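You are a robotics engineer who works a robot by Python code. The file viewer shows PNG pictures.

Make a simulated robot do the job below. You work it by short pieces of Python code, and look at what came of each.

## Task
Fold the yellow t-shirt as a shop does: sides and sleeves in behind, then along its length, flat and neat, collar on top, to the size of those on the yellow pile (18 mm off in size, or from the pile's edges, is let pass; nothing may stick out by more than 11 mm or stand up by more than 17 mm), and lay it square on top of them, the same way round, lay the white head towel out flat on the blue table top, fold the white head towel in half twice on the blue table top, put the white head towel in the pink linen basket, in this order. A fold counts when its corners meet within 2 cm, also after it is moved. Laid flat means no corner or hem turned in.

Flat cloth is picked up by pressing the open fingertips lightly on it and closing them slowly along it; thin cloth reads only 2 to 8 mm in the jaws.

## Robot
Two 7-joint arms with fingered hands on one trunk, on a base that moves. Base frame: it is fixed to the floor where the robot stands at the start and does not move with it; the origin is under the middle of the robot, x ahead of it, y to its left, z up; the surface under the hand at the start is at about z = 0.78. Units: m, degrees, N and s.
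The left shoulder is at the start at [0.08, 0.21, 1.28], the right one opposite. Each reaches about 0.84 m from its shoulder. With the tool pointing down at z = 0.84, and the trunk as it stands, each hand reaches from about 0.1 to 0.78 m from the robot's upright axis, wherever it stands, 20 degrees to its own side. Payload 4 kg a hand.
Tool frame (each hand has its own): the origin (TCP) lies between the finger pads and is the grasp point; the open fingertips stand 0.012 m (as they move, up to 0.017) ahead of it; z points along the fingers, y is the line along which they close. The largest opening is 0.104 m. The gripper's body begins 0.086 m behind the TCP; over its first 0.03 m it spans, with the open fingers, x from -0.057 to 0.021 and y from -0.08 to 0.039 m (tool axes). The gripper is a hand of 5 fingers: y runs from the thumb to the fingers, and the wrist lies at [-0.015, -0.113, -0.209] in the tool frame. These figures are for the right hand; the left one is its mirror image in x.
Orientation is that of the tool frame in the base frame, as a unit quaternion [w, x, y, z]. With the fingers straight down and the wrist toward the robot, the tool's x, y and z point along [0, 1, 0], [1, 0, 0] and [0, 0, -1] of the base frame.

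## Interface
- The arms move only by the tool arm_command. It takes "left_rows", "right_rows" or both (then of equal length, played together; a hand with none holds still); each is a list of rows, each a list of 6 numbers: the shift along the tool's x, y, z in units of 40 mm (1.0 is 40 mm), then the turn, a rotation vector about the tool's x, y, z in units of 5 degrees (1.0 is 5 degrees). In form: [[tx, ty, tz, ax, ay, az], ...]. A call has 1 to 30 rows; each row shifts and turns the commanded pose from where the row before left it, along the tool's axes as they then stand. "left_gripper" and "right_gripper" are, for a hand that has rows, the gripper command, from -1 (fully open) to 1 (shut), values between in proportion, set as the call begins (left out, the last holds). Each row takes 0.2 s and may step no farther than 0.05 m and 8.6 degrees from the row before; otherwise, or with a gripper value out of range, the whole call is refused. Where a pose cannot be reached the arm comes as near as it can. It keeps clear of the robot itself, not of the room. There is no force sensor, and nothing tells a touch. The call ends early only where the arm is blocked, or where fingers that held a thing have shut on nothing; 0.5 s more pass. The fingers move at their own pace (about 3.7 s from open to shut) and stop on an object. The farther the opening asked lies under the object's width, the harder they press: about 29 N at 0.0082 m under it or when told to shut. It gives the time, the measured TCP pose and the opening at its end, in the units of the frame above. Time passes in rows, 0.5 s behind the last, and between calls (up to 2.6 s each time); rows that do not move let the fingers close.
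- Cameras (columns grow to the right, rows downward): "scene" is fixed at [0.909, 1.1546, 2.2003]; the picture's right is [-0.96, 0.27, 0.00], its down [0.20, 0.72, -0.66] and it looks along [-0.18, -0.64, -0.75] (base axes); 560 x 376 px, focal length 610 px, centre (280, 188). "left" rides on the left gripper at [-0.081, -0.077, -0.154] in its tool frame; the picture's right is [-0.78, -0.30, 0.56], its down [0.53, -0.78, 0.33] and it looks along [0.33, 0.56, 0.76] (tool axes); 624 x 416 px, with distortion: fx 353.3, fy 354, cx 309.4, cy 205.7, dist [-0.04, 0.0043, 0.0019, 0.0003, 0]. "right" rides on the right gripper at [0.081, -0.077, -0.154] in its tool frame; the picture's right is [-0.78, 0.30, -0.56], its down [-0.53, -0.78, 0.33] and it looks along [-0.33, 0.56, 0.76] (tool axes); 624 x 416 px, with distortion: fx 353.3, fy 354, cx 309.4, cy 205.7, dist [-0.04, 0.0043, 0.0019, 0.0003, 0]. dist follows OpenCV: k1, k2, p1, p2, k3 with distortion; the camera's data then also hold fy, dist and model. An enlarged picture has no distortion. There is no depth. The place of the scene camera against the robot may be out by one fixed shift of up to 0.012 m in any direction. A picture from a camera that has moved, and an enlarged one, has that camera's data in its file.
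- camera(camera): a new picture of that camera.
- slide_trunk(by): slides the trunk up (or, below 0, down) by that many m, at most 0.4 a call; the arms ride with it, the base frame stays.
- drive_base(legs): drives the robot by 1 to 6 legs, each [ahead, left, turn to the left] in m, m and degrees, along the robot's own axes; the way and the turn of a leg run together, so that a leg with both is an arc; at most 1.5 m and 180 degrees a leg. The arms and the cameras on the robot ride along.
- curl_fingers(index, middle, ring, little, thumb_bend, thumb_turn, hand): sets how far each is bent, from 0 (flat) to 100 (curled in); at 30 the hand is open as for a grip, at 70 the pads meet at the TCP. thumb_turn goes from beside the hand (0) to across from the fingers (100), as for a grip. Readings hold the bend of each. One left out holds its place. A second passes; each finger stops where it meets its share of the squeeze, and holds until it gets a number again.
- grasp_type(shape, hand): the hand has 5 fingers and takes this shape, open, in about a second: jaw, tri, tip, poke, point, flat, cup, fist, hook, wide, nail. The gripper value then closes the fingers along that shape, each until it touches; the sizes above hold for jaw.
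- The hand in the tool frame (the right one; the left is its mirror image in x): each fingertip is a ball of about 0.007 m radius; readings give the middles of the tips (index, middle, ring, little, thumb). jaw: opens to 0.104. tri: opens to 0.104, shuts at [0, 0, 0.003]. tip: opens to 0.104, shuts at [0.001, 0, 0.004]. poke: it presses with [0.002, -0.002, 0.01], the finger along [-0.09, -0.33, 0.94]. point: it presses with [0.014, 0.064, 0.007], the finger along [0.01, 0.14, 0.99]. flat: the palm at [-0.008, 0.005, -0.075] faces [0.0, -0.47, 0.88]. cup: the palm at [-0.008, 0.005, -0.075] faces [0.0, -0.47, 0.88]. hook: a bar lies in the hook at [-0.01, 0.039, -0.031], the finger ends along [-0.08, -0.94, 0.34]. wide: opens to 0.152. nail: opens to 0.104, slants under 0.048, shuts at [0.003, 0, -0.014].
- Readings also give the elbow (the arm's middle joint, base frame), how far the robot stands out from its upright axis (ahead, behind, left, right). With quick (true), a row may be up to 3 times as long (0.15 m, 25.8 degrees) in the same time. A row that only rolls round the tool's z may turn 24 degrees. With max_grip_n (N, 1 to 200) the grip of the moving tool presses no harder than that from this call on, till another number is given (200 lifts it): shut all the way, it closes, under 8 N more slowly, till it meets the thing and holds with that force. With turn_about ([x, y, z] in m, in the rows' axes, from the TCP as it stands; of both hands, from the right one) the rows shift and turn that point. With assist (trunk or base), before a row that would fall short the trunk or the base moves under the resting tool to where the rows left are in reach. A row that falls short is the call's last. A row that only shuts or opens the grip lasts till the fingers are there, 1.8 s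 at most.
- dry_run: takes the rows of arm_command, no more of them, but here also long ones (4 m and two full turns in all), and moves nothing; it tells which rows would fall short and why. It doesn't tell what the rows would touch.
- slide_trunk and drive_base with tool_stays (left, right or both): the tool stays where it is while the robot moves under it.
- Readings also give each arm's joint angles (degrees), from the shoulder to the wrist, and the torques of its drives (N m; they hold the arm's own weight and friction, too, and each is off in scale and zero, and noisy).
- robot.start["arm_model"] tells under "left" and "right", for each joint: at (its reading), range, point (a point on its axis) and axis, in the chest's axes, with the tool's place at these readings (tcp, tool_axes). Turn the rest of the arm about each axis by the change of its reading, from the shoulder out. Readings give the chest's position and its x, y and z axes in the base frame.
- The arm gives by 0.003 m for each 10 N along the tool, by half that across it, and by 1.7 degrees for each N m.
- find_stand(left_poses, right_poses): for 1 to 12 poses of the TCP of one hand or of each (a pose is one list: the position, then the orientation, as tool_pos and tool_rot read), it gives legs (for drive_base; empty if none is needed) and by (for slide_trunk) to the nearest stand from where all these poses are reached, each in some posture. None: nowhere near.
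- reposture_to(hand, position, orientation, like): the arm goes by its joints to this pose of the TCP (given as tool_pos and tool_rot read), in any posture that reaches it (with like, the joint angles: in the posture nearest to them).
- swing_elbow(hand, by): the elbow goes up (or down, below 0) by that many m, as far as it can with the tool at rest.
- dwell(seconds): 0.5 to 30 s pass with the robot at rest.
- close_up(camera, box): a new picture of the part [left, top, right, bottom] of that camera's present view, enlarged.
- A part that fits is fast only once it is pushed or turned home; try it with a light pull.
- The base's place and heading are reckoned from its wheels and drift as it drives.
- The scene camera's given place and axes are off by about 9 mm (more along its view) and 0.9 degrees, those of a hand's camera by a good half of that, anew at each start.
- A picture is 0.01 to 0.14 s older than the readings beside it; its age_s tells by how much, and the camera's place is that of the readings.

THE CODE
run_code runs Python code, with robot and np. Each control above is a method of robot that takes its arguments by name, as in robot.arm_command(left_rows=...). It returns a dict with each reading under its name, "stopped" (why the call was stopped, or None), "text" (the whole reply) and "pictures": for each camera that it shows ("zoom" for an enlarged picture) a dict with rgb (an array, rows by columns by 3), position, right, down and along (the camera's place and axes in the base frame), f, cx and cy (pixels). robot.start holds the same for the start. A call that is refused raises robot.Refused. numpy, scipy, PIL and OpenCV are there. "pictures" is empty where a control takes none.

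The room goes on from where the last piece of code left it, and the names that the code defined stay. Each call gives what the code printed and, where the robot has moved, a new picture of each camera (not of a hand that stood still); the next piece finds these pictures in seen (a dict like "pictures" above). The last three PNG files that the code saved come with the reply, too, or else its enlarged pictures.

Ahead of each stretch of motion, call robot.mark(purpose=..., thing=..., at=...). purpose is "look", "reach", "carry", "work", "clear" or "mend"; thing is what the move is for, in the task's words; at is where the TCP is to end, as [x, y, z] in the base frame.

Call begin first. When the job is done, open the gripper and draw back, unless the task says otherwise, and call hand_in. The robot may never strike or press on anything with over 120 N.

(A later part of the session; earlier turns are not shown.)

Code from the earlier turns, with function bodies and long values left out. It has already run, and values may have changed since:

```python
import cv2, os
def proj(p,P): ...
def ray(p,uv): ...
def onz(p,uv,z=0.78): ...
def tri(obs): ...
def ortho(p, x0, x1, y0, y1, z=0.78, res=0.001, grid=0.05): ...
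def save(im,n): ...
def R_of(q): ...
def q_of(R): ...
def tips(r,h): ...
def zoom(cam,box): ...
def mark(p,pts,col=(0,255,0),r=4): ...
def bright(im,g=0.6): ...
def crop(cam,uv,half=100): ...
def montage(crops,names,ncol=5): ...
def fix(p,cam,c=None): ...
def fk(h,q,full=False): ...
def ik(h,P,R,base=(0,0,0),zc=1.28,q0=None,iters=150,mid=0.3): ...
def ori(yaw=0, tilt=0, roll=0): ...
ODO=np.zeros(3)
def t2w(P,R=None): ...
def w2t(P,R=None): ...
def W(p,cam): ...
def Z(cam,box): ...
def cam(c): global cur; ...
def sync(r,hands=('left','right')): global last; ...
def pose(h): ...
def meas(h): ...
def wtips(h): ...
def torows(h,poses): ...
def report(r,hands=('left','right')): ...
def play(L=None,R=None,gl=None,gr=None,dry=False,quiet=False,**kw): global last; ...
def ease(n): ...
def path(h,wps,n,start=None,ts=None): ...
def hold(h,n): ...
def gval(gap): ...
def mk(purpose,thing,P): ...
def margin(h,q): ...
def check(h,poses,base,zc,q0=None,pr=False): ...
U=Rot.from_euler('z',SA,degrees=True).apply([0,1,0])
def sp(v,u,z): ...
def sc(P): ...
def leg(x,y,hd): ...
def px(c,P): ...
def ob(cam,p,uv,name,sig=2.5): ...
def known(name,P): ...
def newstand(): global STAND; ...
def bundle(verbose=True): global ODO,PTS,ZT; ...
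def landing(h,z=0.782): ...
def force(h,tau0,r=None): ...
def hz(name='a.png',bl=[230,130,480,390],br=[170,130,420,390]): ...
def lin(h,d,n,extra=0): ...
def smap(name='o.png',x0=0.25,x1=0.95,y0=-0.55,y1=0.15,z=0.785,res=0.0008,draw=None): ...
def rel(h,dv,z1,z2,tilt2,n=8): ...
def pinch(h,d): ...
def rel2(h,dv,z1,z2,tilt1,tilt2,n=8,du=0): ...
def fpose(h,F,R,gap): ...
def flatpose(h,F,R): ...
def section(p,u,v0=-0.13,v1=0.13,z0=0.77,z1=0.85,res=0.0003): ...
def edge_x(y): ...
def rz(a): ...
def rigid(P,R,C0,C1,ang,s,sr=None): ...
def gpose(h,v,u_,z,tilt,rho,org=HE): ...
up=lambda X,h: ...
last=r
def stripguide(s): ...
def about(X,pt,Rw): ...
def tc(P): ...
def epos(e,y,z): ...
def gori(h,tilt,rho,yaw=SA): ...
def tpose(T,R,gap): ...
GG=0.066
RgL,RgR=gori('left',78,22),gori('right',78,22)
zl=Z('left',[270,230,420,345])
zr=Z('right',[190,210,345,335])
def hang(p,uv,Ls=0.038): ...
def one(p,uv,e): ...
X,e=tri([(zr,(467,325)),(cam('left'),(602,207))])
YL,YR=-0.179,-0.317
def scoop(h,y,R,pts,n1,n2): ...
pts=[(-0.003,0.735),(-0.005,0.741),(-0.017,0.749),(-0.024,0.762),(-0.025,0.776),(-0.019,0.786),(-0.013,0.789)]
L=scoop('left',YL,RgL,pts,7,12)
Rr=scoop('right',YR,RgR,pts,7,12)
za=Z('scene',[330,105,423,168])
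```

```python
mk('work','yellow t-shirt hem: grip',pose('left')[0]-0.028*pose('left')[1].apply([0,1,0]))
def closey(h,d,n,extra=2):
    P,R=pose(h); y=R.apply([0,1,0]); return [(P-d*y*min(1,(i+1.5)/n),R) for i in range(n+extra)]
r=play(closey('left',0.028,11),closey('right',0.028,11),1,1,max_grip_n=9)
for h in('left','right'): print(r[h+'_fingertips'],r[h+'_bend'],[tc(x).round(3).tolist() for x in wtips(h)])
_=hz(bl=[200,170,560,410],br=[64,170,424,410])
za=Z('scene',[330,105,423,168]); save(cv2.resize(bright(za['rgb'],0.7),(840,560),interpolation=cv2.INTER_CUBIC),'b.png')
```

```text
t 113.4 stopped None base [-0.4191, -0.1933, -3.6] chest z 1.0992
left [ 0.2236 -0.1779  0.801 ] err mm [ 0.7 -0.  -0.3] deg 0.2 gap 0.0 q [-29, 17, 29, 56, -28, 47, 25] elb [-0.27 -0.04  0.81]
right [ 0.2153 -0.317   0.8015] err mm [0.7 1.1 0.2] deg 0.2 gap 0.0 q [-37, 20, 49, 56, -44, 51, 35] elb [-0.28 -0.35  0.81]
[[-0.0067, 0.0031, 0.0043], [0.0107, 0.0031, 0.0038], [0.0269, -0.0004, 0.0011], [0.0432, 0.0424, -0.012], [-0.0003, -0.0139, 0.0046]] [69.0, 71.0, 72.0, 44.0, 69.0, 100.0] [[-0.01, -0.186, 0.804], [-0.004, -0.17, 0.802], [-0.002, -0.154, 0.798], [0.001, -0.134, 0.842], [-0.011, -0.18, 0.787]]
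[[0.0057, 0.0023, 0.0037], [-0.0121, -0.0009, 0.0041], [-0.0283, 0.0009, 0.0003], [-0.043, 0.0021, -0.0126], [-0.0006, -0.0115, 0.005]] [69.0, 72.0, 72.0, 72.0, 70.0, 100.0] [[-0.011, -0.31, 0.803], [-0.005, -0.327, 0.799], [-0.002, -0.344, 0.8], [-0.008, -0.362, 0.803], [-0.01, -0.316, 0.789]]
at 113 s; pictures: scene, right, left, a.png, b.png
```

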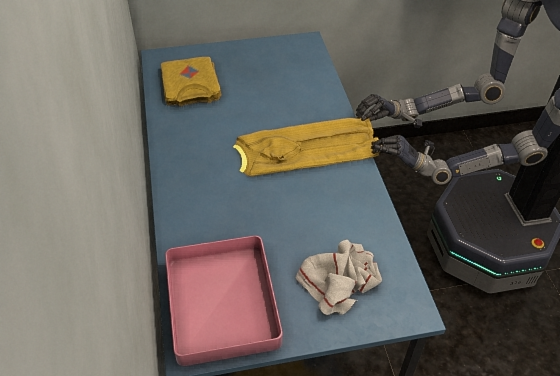

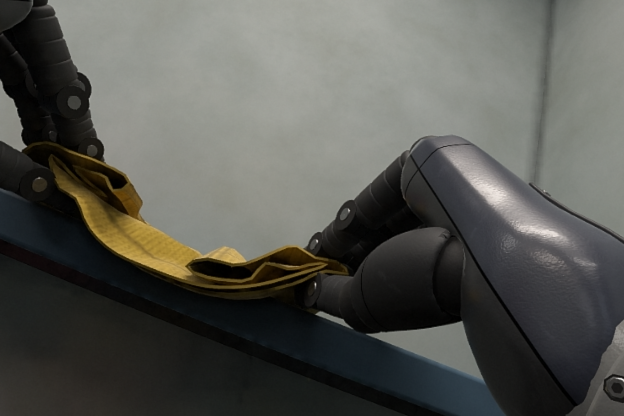

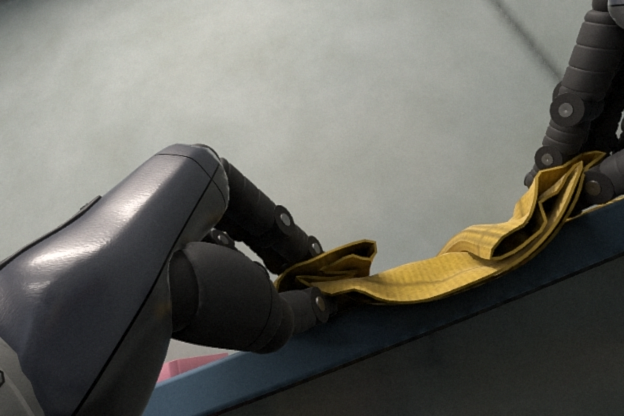

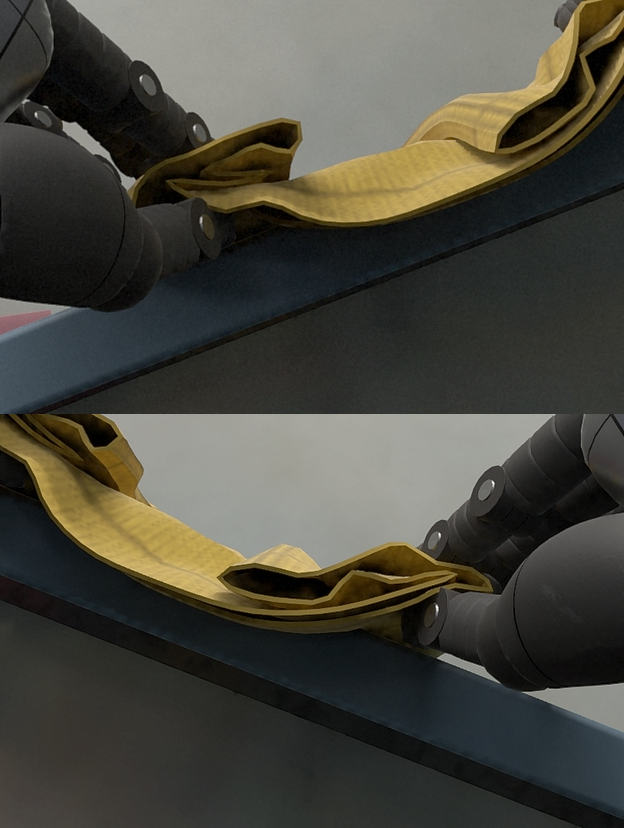

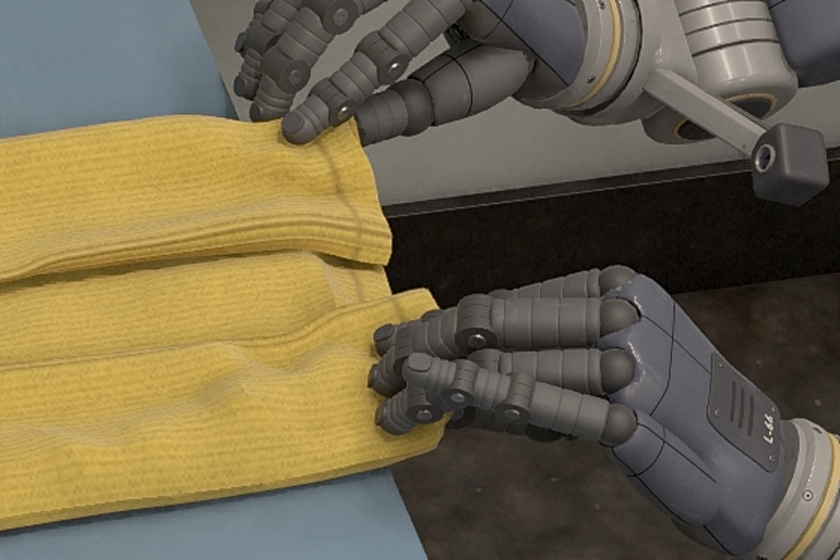

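```python
mk('work','yellow t-shirt: fold along its length',np.array([0.52,-0.18,0.812]))
yl,yr=-0.1795,-0.3225
def pair(x,z,tilt,dy=0,yaw=-1.0):
    return (np.array([x+0.002,yl+dy,z]),gori('left',tilt,22,yaw)),(np.array([x-0.002,yr+dy,z]),gori('right',tilt,22,yaw))
w=[pair(0.21,0.822,66),pair(0.185,0.848,38),pair(0.165,0.862,12)]
L=path('left',[a for a,b_ in w],17); Rr=path('right',[b_ for a,b_ in w],17)
d=play(L,Rr,dry=True)
if d['text'].startswith('every'):
    r=play(L,Rr)
    r=robot.slide_trunk(by=0.09); sync(r); report(r)
    _=smap(x0=0.1,x1=0.8,y0=-0.5,y1=0.0,res=0.0007)
```

```text
every row is in reach
left fingertips at the last pose, as now bent (base frame): [[0.173, -0.185, 0.861], [0.174, -0.169, 0.855], [0.172, -0.153, 0.851], [0.213, -0.134, 0.866], [0.158, -0.179, 0.855]]
right fingertips at the last pose, as now bent (base frame): [[0.17, -0.312, 0.862], [0.167, -0.33, 0.854], [0.168, -0.346, 0.852], [0.169, -0.365, 0.858], [0.157, -0.318, 0.856]]
t 120.3 stopped None base [-0.4191, -0.1933, -3.6] chest z 1.1001
left [ 0.1675 -0.1796  0.862 ] err mm [ 0.5 -0.1  0. ] deg 0.2 gap 0.0 q [5, 30, -22, 98, 11, -72, 30] elb [-0.19  0.02  0.83]
right [ 0.1638 -0.3217  0.8626] err mm [0.8 0.8 0.6] deg 0.1 gap 0.0 q [42, 51, -68, 97, 36, -60, 43] elb [-0.2  -0.58  0.9 ]
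t 122.1 stopped None base [-0.4191, -0.1933, -3.6] chest z 1.189
left [ 0.168  -0.1799  0.9509] err mm [0. 0. 0.] deg 0.0 gap 0.0 q [6, 30, -24, 98, 11, -72, 30] elb [-0.19  0.02  0.92]
right [ 0.1639 -0.3216  0.9513] err mm [0. 0. 0.] deg 0.0 gap 0.0 q [42, 51, -68, 97, 36, -60, 43] elb [-0.2  -0.58  0.99]
at 122 s; pictures: scene, right, left, o.png
```

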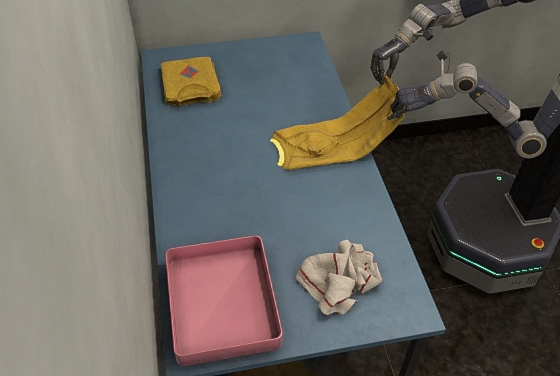

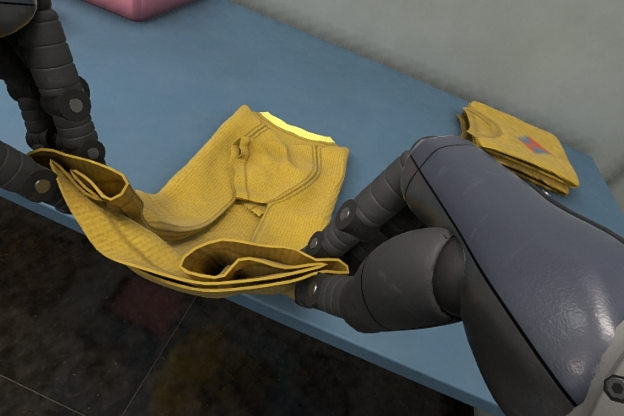

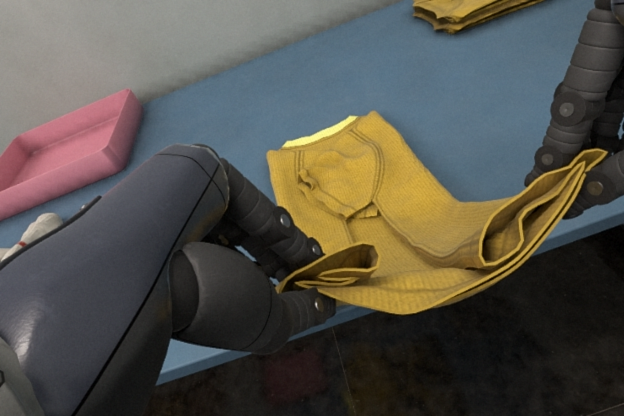

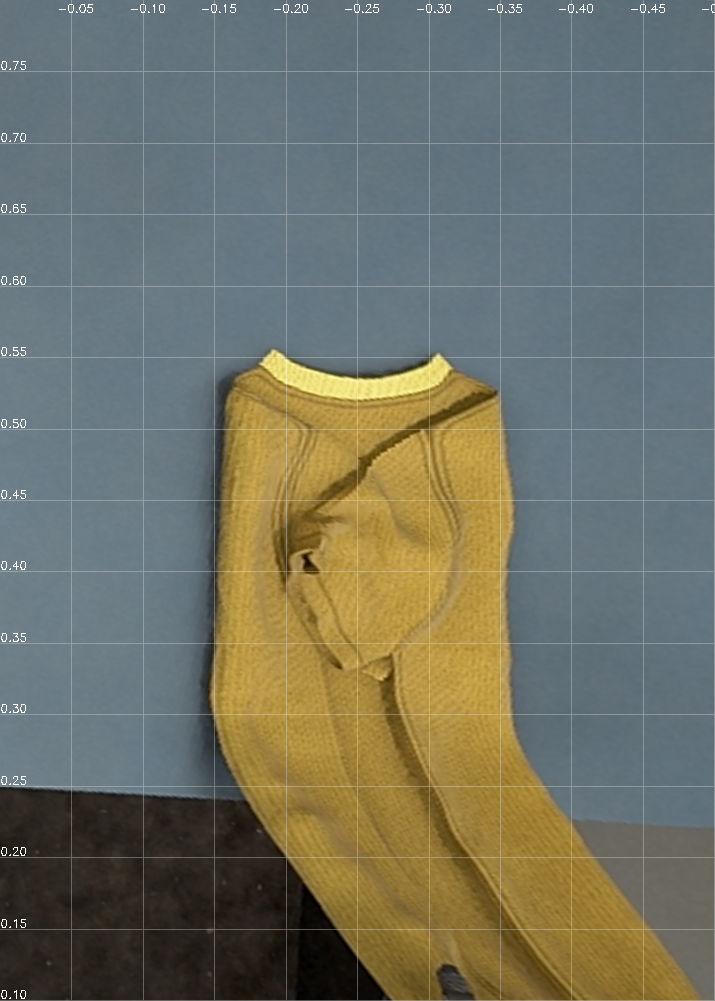

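```python
b=last['robot x, y, heading']; bw=t2w([b[0],b[1],0])
r=robot.drive_base(legs=[leg(bw[0]+0.28,bw[1]+0.002,b[2]+np.degrees(ODO[2]))]); sync(r); newstand(); report(r)
_=smap(x0=0.2,x1=0.65,y0=-0.5,y1=-0.05,res=0.0006)
```

```text
t 125.6 stopped None base [-0.1284, -0.1906, -3.3] chest z 1.189
left [ 0.4507 -0.1779  0.9519] err mm [0. 0. 0.] deg 0.0 gap 0.0 q [6, 30, -24, 98, 11, -72, 30] elb [0.1  0.03 0.92]
right [ 0.4468 -0.3198  0.9526] err mm [0. 0. 0.] deg 0.0 gap 0.0 q [42, 51, -68, 97, 37, -60, 43] elb [ 0.08 -0.58  0.99]
at 126 s; pictures: scene, right, left, o.png
```

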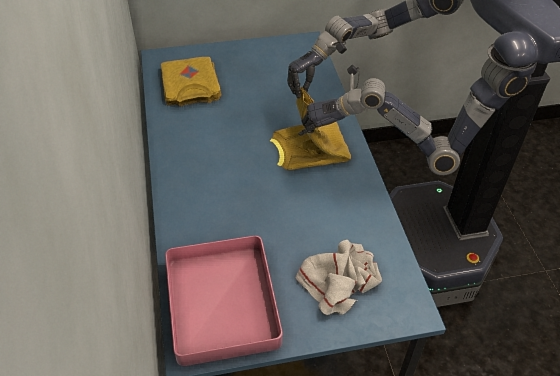

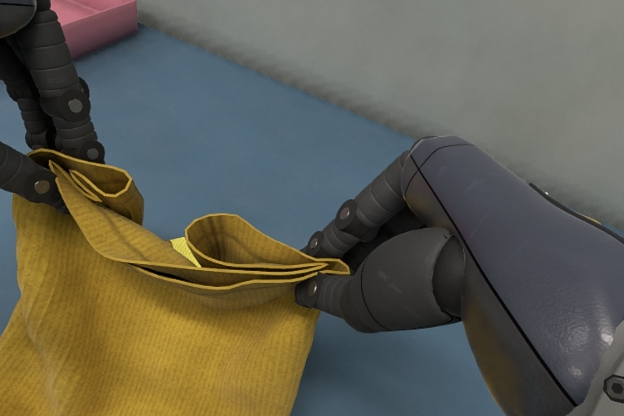

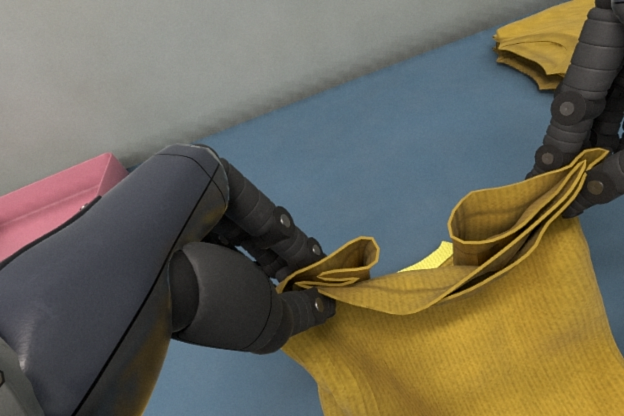

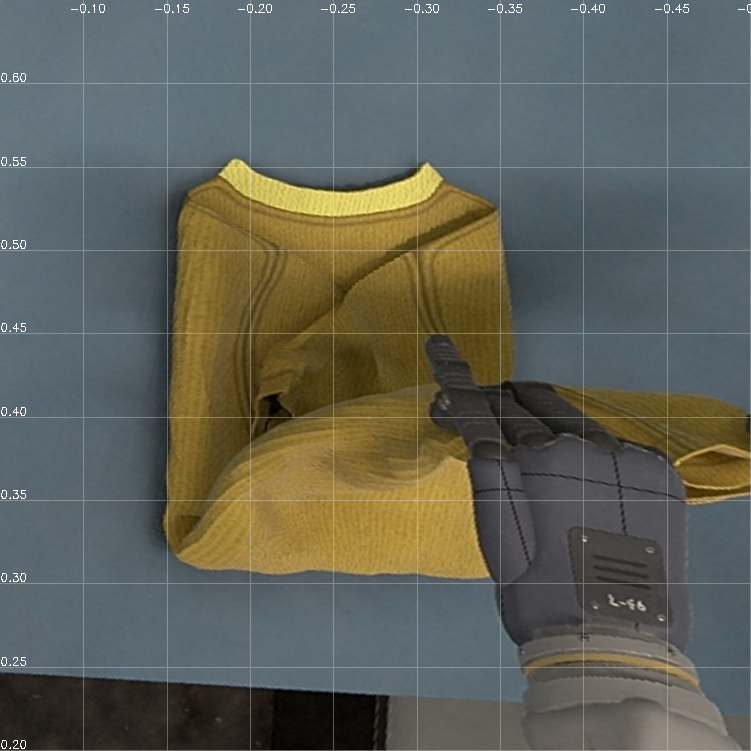

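```python
yl,yr=-0.1815,-0.324
w=[pair(0.474,0.92,-5),pair(0.497,0.865,-28),pair(0.509,0.819,-42)]
L=path('left',[a for a,b_ in w],14); Rr=path('right',[b_ for a,b_ in w],14)
d=play(L,Rr,dry=True)
if d['text'].startswith('every'):
    r=play(L,Rr)
    _=smap(x0=0.2,x1=0.65,y0=-0.5,y1=-0.05,res=0.0006)
```

```text
left hand would fall short: row 13, 14 (row 13: joint 4 at its end (1 is at the shoulder); short by 0.009 m and 3.0 degrees; no clear posture reaches the last pose from here; it does with the base 0.1 m ahead and 0.0 to the left; it does with the tool turned by [7.0, -28.0, 8.0] degrees about the base axes; with assist the robot looks for a place from which the rows are in reach)
right hand would fall short: row 12, 13, 14 (row 12: joint 4 at its end (1 is at the shoulder); short by 0.008 m and 2.0 degrees; no clear posture reaches the last pose from here; it does with the base 0.1 m ahead and 0.0 to the left; it does with the tool turned by [10.0, -20.0, -20.0] degrees about the base axes; with assist the robot looks for a place from which the rows are in reach)
left fingertips at the last pose, as now bent (base frame): [[0.514, -0.187, 0.817], [0.51, -0.169, 0.812], [0.507, -0.154, 0.
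at 126 s; pictures: scene
```

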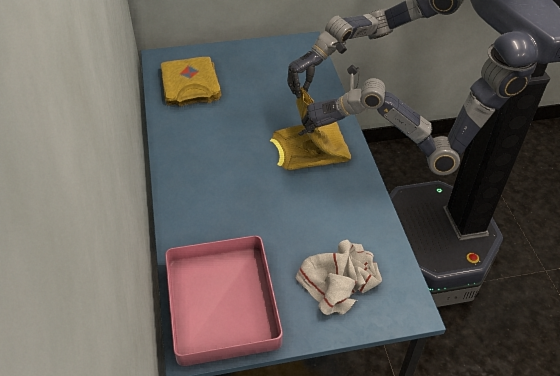

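```python
r=robot.drive_base(legs=[[0.07,-0.02,0]],tool_stays='both'); sync(r); report(r)
w=[pair(0.474,0.92,-5),pair(0.497,0.865,-28),pair(0.509,0.819,-44)]
L=path('left',[a for a,b_ in w],14); Rr=path('right',[b_ for a,b_ in w],14)
d=play(L,Rr,dry=True)
if d['text'].startswith('every'):
    r=play(L,Rr)
    _=smap(x0=0.2,x1=0.65,y0=-0.5,y1=-0.05,res=0.0006)
```

```text
t 127.8 stopped None base [-0.065, -0.2181, -3.9] chest z 1.189
left [ 0.4484 -0.1772  0.9521] err mm [0. 0. 0.] deg 0.0 gap 0.0 q [10, 19, -24, 114, 10, -78, 28] elb [0.11 0.01 0.9 ]
right [ 0.4442 -0.3188  0.9526] err mm [0. 0. 0.] deg 0.0 gap 0.0 q [47, 43, -74, 112, 28, -67, 49] elb [ 0.11 -0.6   0.97]
every row is in reach
left fingertips at the last pose, as now bent (base frame): [[0.514, -0.187, 0.817], [0.51, -0.169, 0.812], [0.507, -0.154, 0.811], [0.541, -0.135, 0.786], [0.502, -0.179, 0.825]]
right fingertips at the last pose, as now bent (base frame): [[0.511, -0.314, 0.816], [0.503, -0.331, 0.813], [0.501, -0.348, 0.812], [0.507, -0.366, 0.813], [0.499, -0.32, 0.823]]
t 131.4 stopped None base [-0.065, -0.2181, -3.9] chest z 1.1891
left [ 0.5121 -0.1814  0.8197] err mm [1.1 0.1 0.7] deg 0.4 gap 0.0 q [0, 57, -16, 35, 31, -92, 26] elb [ 0.27 -0.02  1.01]
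right [ 0.5076 -0.3239  0.8189] err mm [ 0.6  0.1 -0.1] deg 0.4 gap 0.0 q [6, 67, -58, 27, 70, -83, 25] elb [ 0.26 -0.49  1.06]
at 132 s; pictures: scene, right, left, o.png
```

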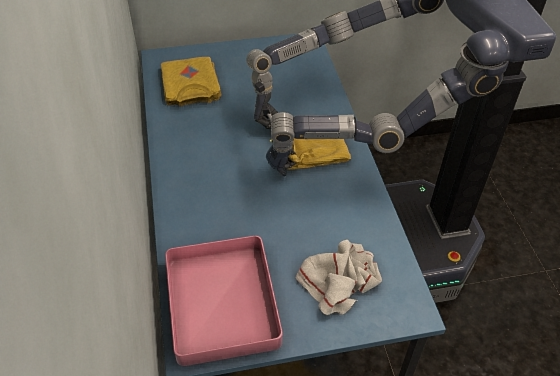

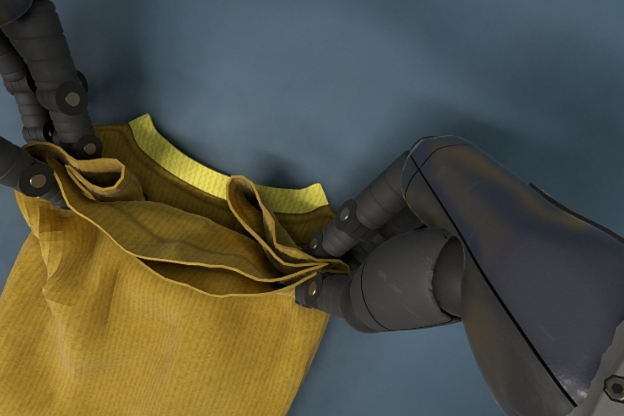

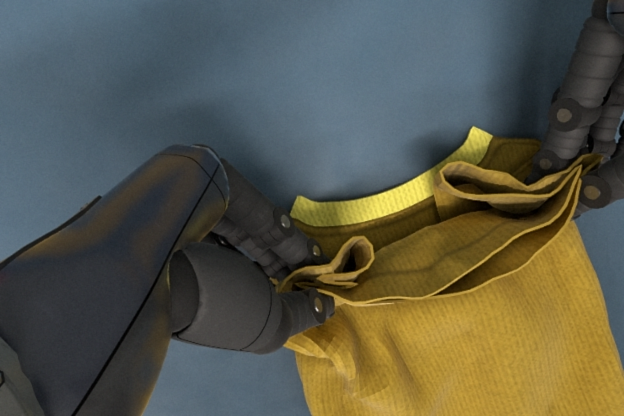

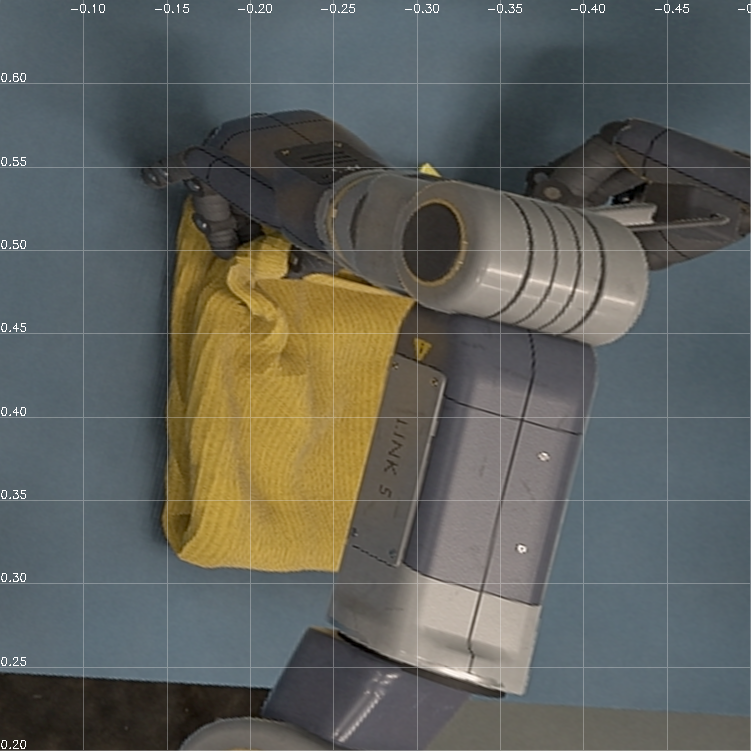

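```python
za=Z('scene',[262,118,362,185]); zl=Z('left',[250,200,470,416]); zr=Z('right',[0,120,330,416])
save(np.vstack([cv2.resize(bright(x['rgb'],0.8),(750,500),interpolation=cv2.INTER_CUBIC) for x in(za,zl)]),'b.png')
print(last['left_fingertips'],last['left_bend'],wtips('left').round(3),wtips('right').round(3))
```

```text
[[-0.0068, 0.0009, 0.0037], [0.0118, 0.0022, 0.0038], [0.0266, 0.0001, -0.0002], [0.0432, 0.0424, -0.012], [0.0022, -0.0136, 0.004]] [70.0, 71.0, 72.0, 45.0, 70.0, 100.0] [[ 0.512 -0.189  0.818]
 [ 0.508 -0.172  0.812]
 [ 0.506 -0.157  0.813]
 [ 0.54  -0.137  0.787]
 [ 0.499 -0.181  0.826]] [[ 0.509 -0.316  0.815]
 [ 0.501 -0.333  0.813]
 [ 0.5   -0.35   0.812]
 [ 0.505 -0.368  0.814]
 [ 0.497 -0.323  0.823]]
at 132 s; pictures: b.png
```

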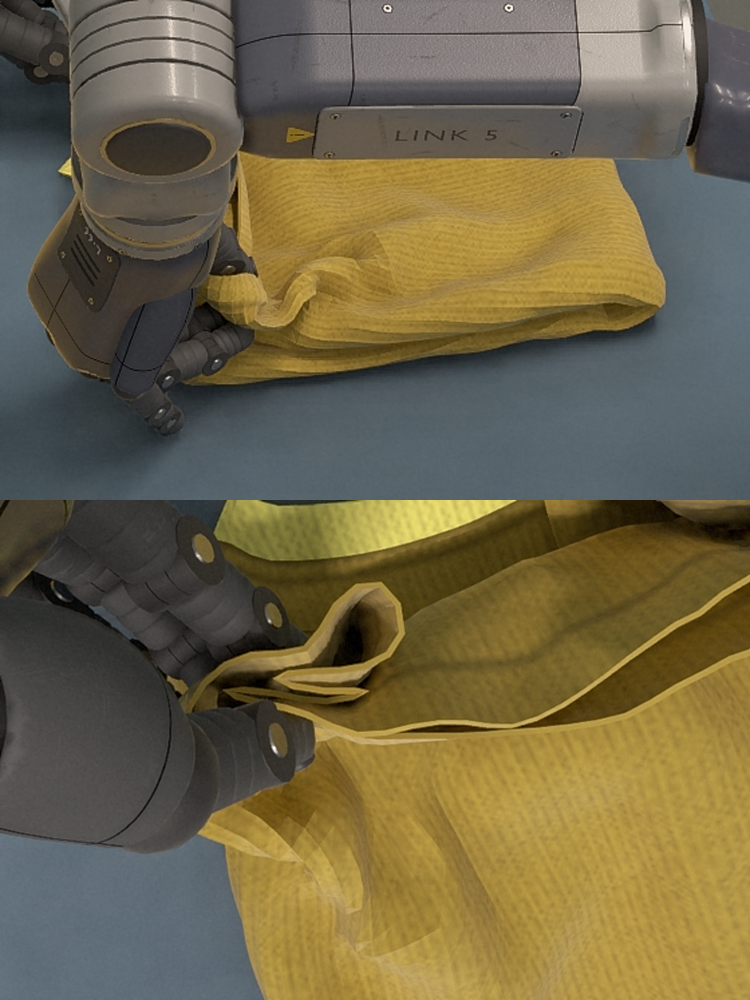

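```python
X=np.array([1.,0,0]); dz=np.array([0,0,1.])
r=play(lin('left',0.009*X+0.002*U,3),lin('right',0.004*X,3),quiet=True)
mk('clear','yellow t-shirt hem',np.array([0.56,-0.16,0.89]))
def rel3(h,s):
    P,R=pose(h); y=R.apply([0,1,0]); P1=P-0.009*y
    a=[(P-0.009*y*k/3,R) for k in(1,2,3)]
    P2=P1+0.034*X+s*0.012*U+0.004*dz; P3=P2+0.008*X+s*0.012*U; P3[2]=0.895
    return a+path(h,[(P2,gori(h,-28,22,-1)),(P3,gori(h,-2,15,-1))],11,start=(P1,R),ts=[0,0.5,1])
L=rel3('left',1); Rr=rel3('right',-1)
d=play(L,Rr,dry=True)
if d['text'].startswith('every'):
    r=play(L,Rr,gval(0.022),gval(0.022))
    _=smap(x0=0.2,x1=0.65,y0=-0.5,y1=-0.05,res=0.0006,z=0.8)
```

```text
every row is in reach
left fingertips at the last pose, as now bent (base frame): [[0.561, -0.16, 0.893], [0.562, -0.143, 0.887], [0.56, -0.127, 0.888], [0.601, -0.11, 0.894], [0.547, -0.152, 0.891]]
right fingertips at the last pose, as now bent (base frame): [[0.551, -0.338, 0.892], [0.547, -0.356, 0.888], [0.546, -0.373, 0.887], [0.549, -0.39, 0.895], [0.537, -0.345, 0.89]]
t 136.3 stopped None base [-0.065, -0.2181, -3.9] chest z 1.1891
left [ 0.5571 -0.1549  0.8955] err mm [0.1 0.6 0.5] deg 0.3 gap 0.0221 q [8, 41, -23, 79, 16, -78, 25] elb [0.21 0.01 0.95]
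right [ 0.5452 -0.3472  0.8942] err mm [ 0.1  0.7 -0.8] deg 0.2 gap 0.0227 q [30, 59, -67, 76, 44, -65, 40] elb [ 0.2  -0.58  1.03]
at 136 s; pictures: scene, right, left, o.png
```

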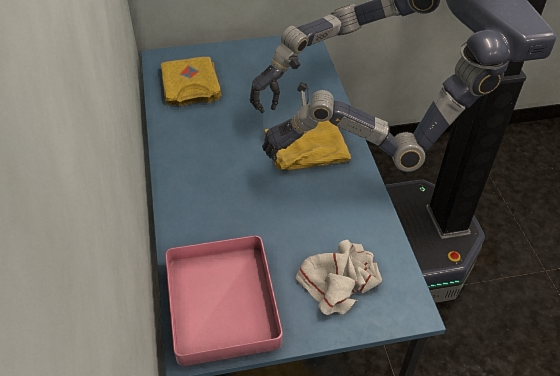

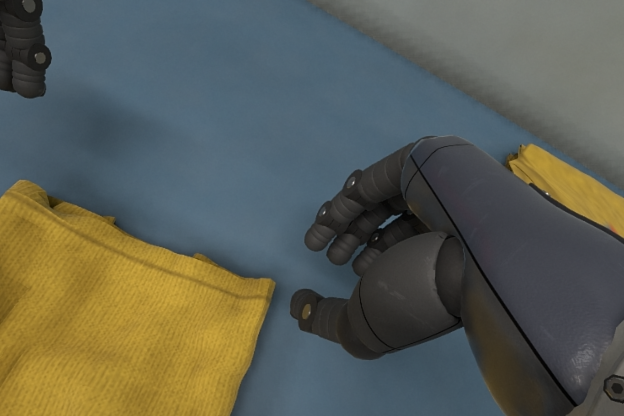

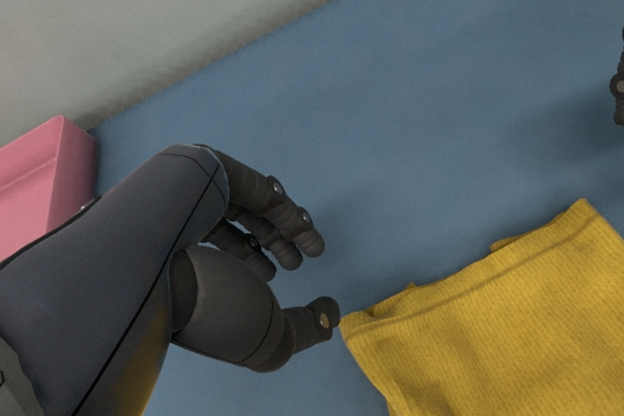

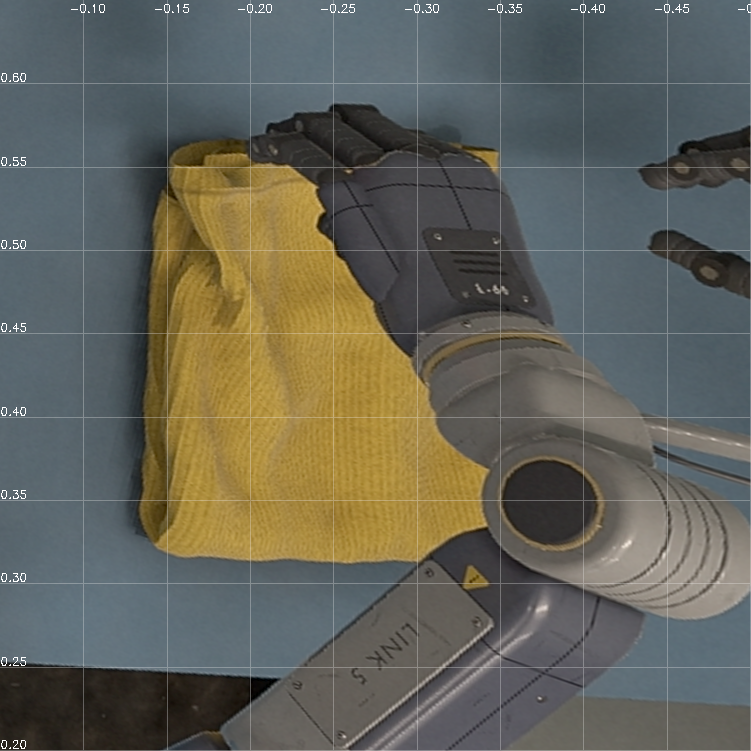

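```python
zl=Z('left',[320,180,624,416]); zr=Z('right',[0,160,300,416]); za=Z('scene',[262,112,362,179])
save(np.vstack([bright(zl['rgb'],0.8),bright(zr['rgb'],0.8)]),'a.png'); save(cv2.resize(bright(za['rgb'],0.8),None,fx=1.8,fy=1.8,interpolation=cv2.INTER_CUBIC),'b.png')
pl=cam('left'); pr=cam('right')
for n,a_,b_ in[('hemR',(583,198),(275,281)),('flapR',(490,246),(196,254)),('flapL',(414,283),(116,217))]:
    X_,e=tri([(pl,a_),(pr,b_)]); print(n,X_.round(4),np.round(e,4))
```

```text
hemR [ 0.56   -0.3381  0.8075] [0.0003 0.0003]
flapR [ 0.564  -0.2732  0.7804] [0. 0.]
flapL [ 0.5614 -0.2071  0.79  ] [0.0012 0.0012]
at 136 s; pictures: a.png, b.png
```

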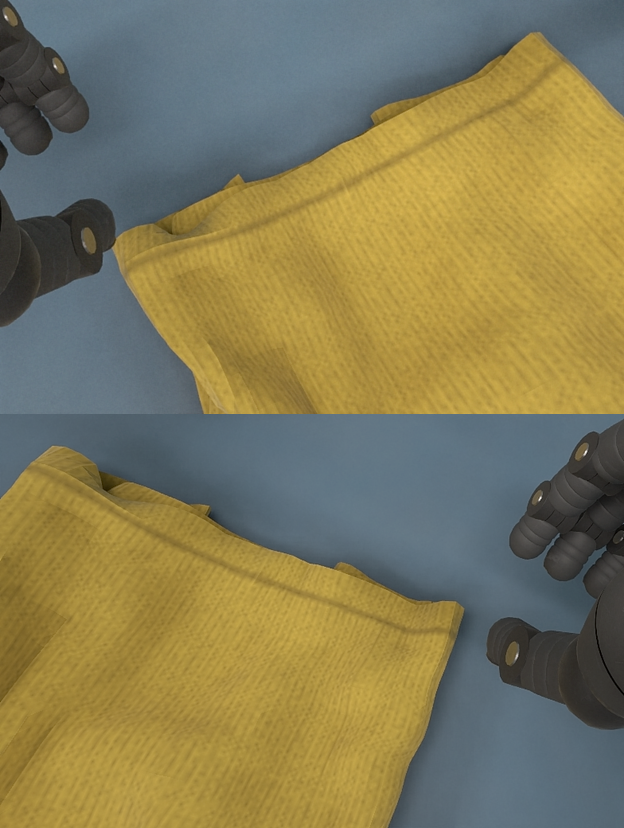

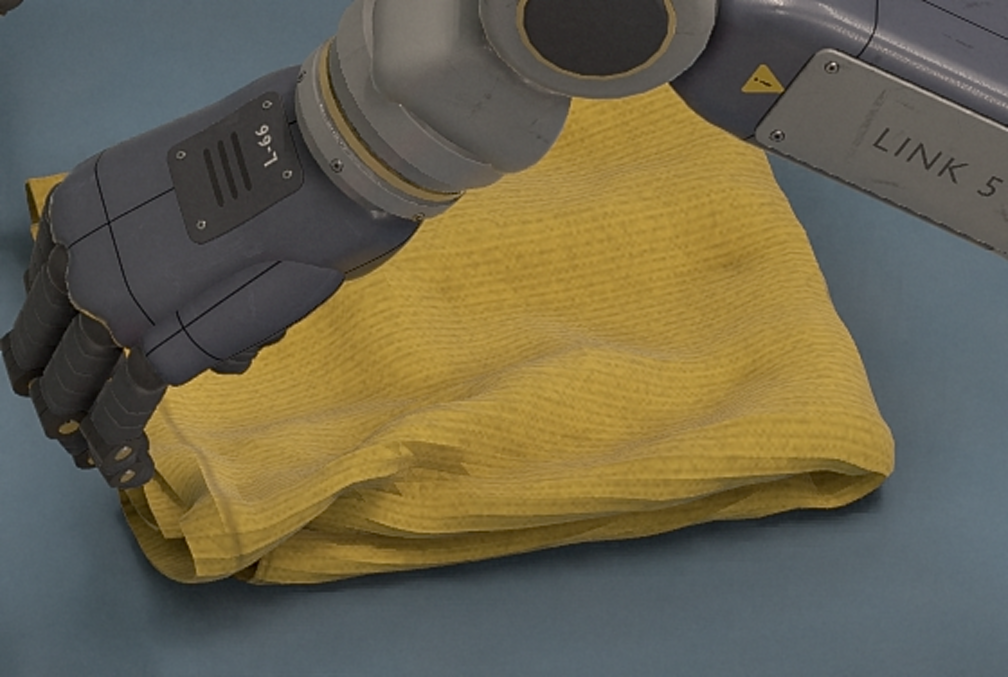

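```python
FT=np.array([-0.0113,0.1061,-0.0194])
RFL,RFR=ori(-72,24),ori(68,24)
FLp=np.array([0.50,-0.225,0.86]); FRp=np.array([0.495,-0.283,0.86])
b=last['robot x, y, heading']
for h,F,R in(('left',FLp,RFL),('right',FRp,RFR)):
    for z in(0.86,0.795): print(h,ik(h,*flatpose(h,[F[0],F[1],z],R),b,1.19,np.array([60,45,-90,66,110,-70,-90.])))
FL0=FLp+np.array([-0.01,0.04,0.01]); FR0=FRp+np.array([-0.01,-0.04,0.01])
L=path('left',[(np.array([0.51,-0.12,0.87]),ori(-42,6)),flatpose('left',FL0,RFL)],14)
Rr=path('right',[(np.array([0.50,-0.385,0.87]),ori(38,6)),flatpose('right',FR0,RFR)],14)
d=play(L,Rr,dry=True)
```

```text
left (array([ 49.6798028 ,  34.18628044, -63.9964922 ,  70.9979975 ,  88.40231816, -62.62429385, -75.92976682]), np.float64(3.1676639673831405e-16), np.float64(5.898351730566415e-14), array([0.12660137, 0.11513158, 0.9370695 ]))
left (array([ 43.81227918,  30.2677756 , -57.94546072,  58.95160936,  89.41874851, -61.29623801, -88.59761819]), np.float64(1.3092278833360675e-16), np.float64(3.09604976633911e-14), array([0.12507718, 0.09111968, 0.92573058]))
right (array([ 45.83067189,  36.49201529, -61.36885194,  66.55824655,  91.12497704, -65.74603855, -79.69158003]), np.float64(3.5135752366389115e-16), np.float64(2.5267809562971597e-14), array([ 0.09532931, -0.57352139,  0.94392398]))
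right (array([ 39.39318577,  32.82707987, -54.58844997,  54.13991689,  91.19505863, -64.75796965, -92.09921672]), np.float64(1.3092278833360675e-16), np.float64(3.0644774861512055e-14), array([ 0.09850692, -0.54864005,  0.93241496]))
every row is in reach
left fingertips at the last pose, as now bent (base frame): [[0.454, -0.12, 0.812], [0.471, -0.116, 0.813], [0.487, -0.109, 0.816], [0.5, -0.101, 0.829], [0.449, -0.086, 0.798]]
right fingertips at the last pose, as now bent (base frame): [[0.445, -0.38, 0.812], [0.461, -0.387, 0.812], [0.476, -0.395, 0.816], [0.489, -0.402, 0.828], [0.438, -0.414, 0.798]]
at 136 s; pictures: scene
```

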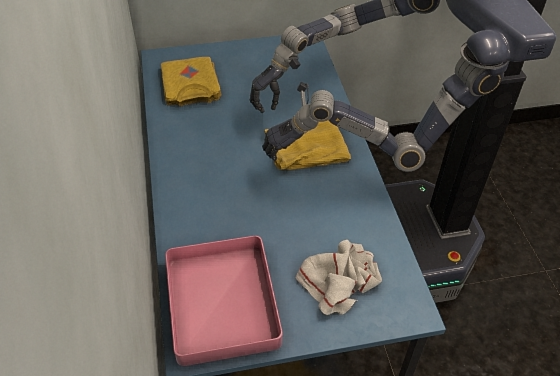

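```python
mk('reach','yellow t-shirt: to pat its side folds flat',flatpose('left',FL0,RFL)[0])
robot.grasp_type(shape='flat',hand='left'); last=robot.grasp_type(shape='flat',hand='right')
r=play(L,Rr)
print(wtips('left').round(3),wtips('right').round(3))
za=Z('scene',[255,112,362,184]); save(cv2.resize(bright(za['rgb'],0.8),None,fx=1.8,fy=1.8,interpolation=cv2.INTER_CUBIC),'b.png')
_=hz(bl=[170,60,470,330],br=[150,60,450,330])
```

```text
t 141.4 stopped None base [-0.065, -0.2181, -3.9] chest z 1.1886
left [ 0.4529 -0.1033  0.809 ] err mm [ 1.2  0.5 -0.1] deg 0.4 gap 0.0959 q [33, 24, -22, 74, 69, -83, -80] elb [0.11 0.05 0.91]
right [ 0.4411 -0.4012  0.8089] err mm [-0.1  0.1 -0.2] deg 0.1 gap 0.0959 q [55, 42, -70, 68, 99, -67, -81] elb [ 0.08 -0.61  0.96]
[[ 0.466 -0.181  0.871]
 [ 0.491 -0.184  0.87 ]
 [ 0.507 -0.169  0.871]
 [ 0.522 -0.139  0.874]
 [ 0.424 -0.146  0.875]] [[ 0.46  -0.326  0.871]
 [ 0.484 -0.323  0.869]
 [ 0.501 -0.34   0.871]
 [ 0.512 -0.372  0.872]
 [ 0.415 -0.355  0.875]]
at 141 s; pictures: scene, right, left, b.png, a.png
```

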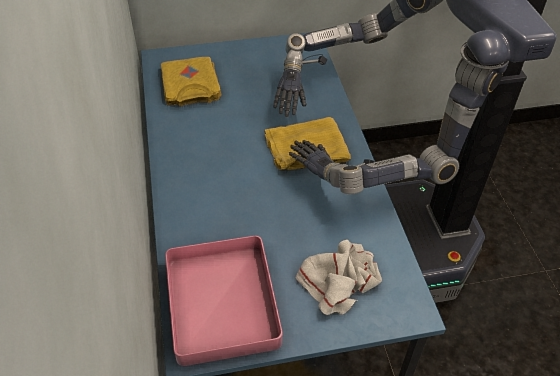

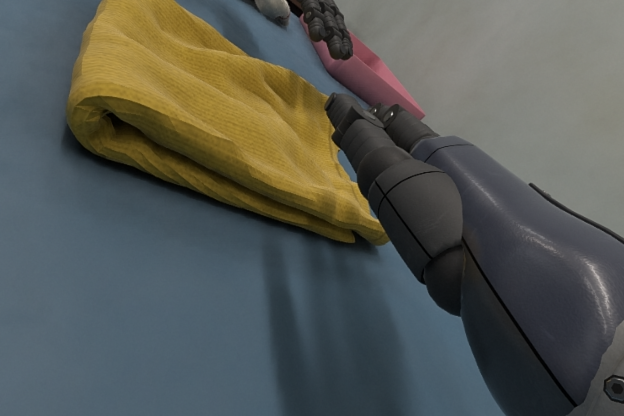

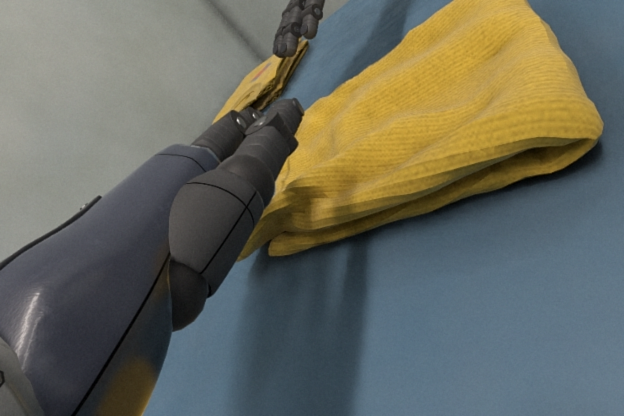

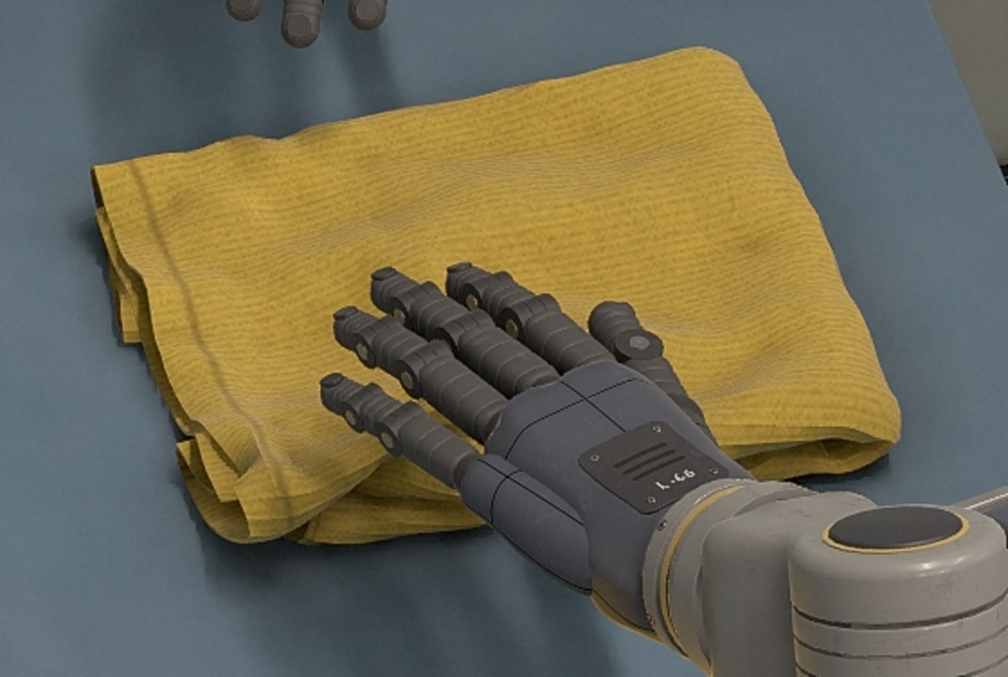

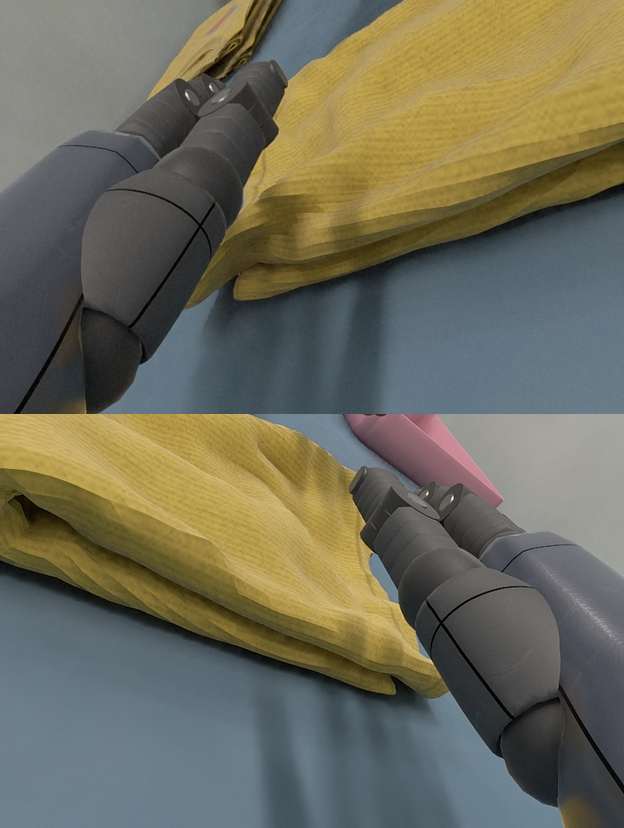

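```python
def wall(p,A,B,z0=0.77,z1=0.86,res=0.0003):
    A=np.array([A[0],A[1],0.]);B=np.array([B[0],B[1],0.]); Ln=np.linalg.norm(B-A); d=(B-A)/Ln
    s=np.arange(0,Ln,res); zs=np.arange(z1,z0,-res); S,Zz=np.meshgrid(s,zs)
    P=A+S[...,None]*d+Zz[...,None]*np.array([0,0,1.])
    uv=proj(p,P).astype(np.float32); im=bright(cv2.remap(np.ascontiguousarray(p['rgb']),uv[...,0],uv[...,1],cv2.INTER_CUBIC),0.7).copy()
    for z in np.arange(0.78,z1,0.01):
        r=int((z1-z)/res); ov=im.copy(); cv2.line(ov,(0,r),(im.shape[1],r),(255,255,255),1); im=cv2.addWeighted(im,0.75,ov,0.25,0); cv2.putText(im,'%.2f'%z,(2,r-2),0,0.35,(255,255,255),1)
    for k in np.arange(0,Ln,0.05):
        c=int(k/res); Q=A+k*d; cv2.line(im,(c,0),(c,10),(255,255,255),1); cv2.putText(im,'%.3f,%.3f'%(Q[0],Q[1]),(c+2,20),0,0.33,(255,255,255),1)
    return im
def sides(name='a.png'):
    pl=Z('left',[220,0,624,280]); pr=Z('right',[30,0,430,270])
    save(np.vstack([wall(pl,(0.28,-0.153),(0.59,-0.157)),wall(pr,(0.28,-0.341),(0.59,-0.341))]),name)
sides()
_=smap(x0=0.27,x1=0.6,y0=-0.4,y1=-0.1,res=0.0005,z=0.805)
```

```text
at 141 s; pictures: a.png, o.png
```

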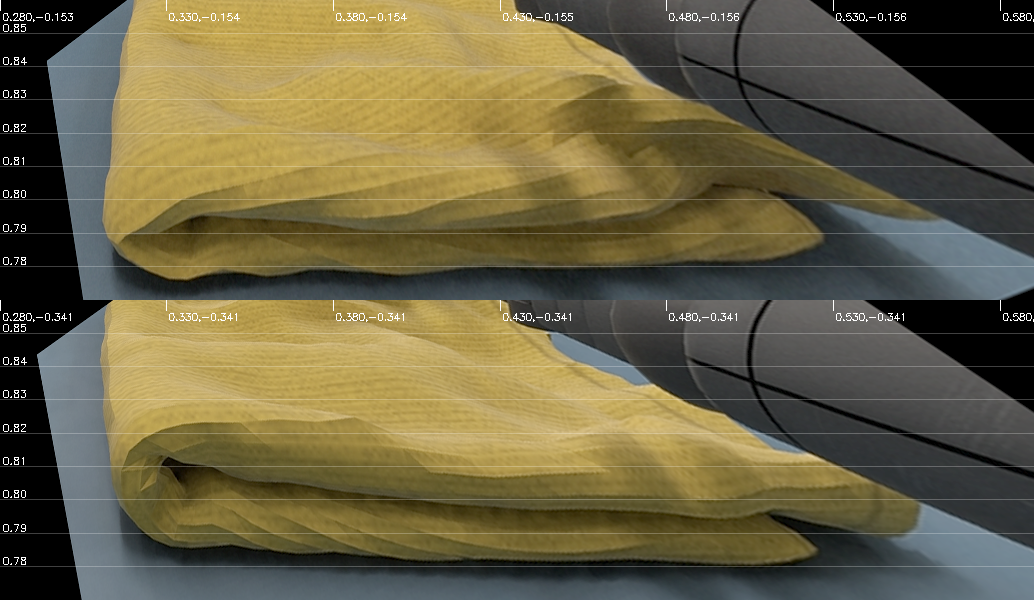

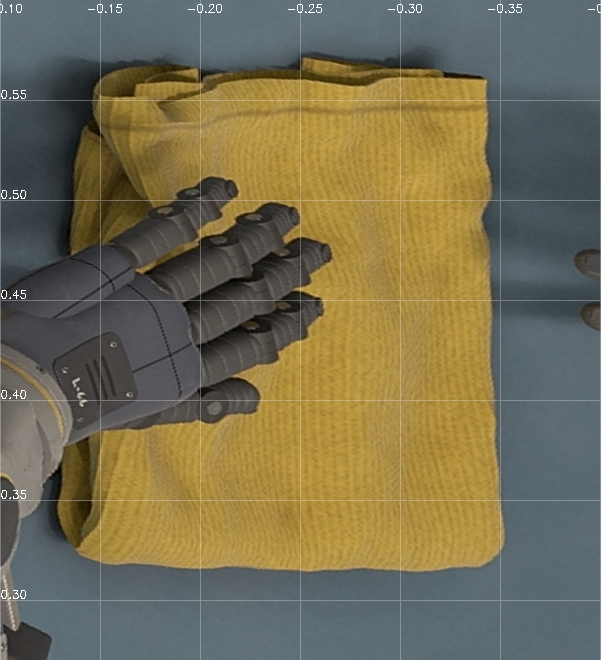

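```python
RFL,RFR=ori(-76,27),ori(72,27)
def fl(x,z,yin=0): return flatpose('left',[x,-0.228+yin,z],RFL)
def fr(x,z,yin=0): return flatpose('right',[x,-0.272-yin,z],RFR)
mk('work','yellow t-shirt: even up the hem with the collar',fl(0.437,0.807)[0])
L=path('left',[fl(0.452,0.845),fl(0.45,0.807)],8); Rr=path('right',[fr(0.452,0.845),fr(0.45,0.807)],8)
L+=path('left',[fl(0.437,0.807)],4,start=L[-1]); Rr+=path('right',[fr(0.437,0.807)],4,start=Rr[-1])
d=play(L,Rr,dry=True)
r=play(L,Rr)
_=smap(x0=0.27,x1=0.6,y0=-0.4,y1=-0.1,res=0.0005,z=0.805)
```

```text
every row is in reach
left fingertips at the last pose, as now bent (base frame): [[0.415, -0.22, 0.807], [0.44, -0.226, 0.806], [0.458, -0.211, 0.807], [0.474, -0.182, 0.808], [0.377, -0.184, 0.809]]
right fingertips at the last pose, as now bent (base frame): [[0.415, -0.274, 0.807], [0.44, -0.27, 0.806], [0.457, -0.285, 0.807], [0.471, -0.317, 0.807], [0.373, -0.308, 0.809]]
t 144.3 stopped None base [-0.065, -0.2181, -3.9] chest z 1.1895
left [ 0.4061 -0.1476  0.7411] err mm [ 0.9 -0.  -0.4] deg 0.2 gap 0.0959 q [31, 14, -23, 70, 70, -79, -93] elb [0.07 0.02 0.89]
right [ 0.4005 -0.35    0.7407] err mm [ 0.7 -0.  -0.8] deg 0.1 gap 0.0959 q [56, 32, -74, 65, 99, -64, -94] elb [ 0.06 -0.57  0.93]
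at 144 s; pictures: scene, right, left, o.png
```

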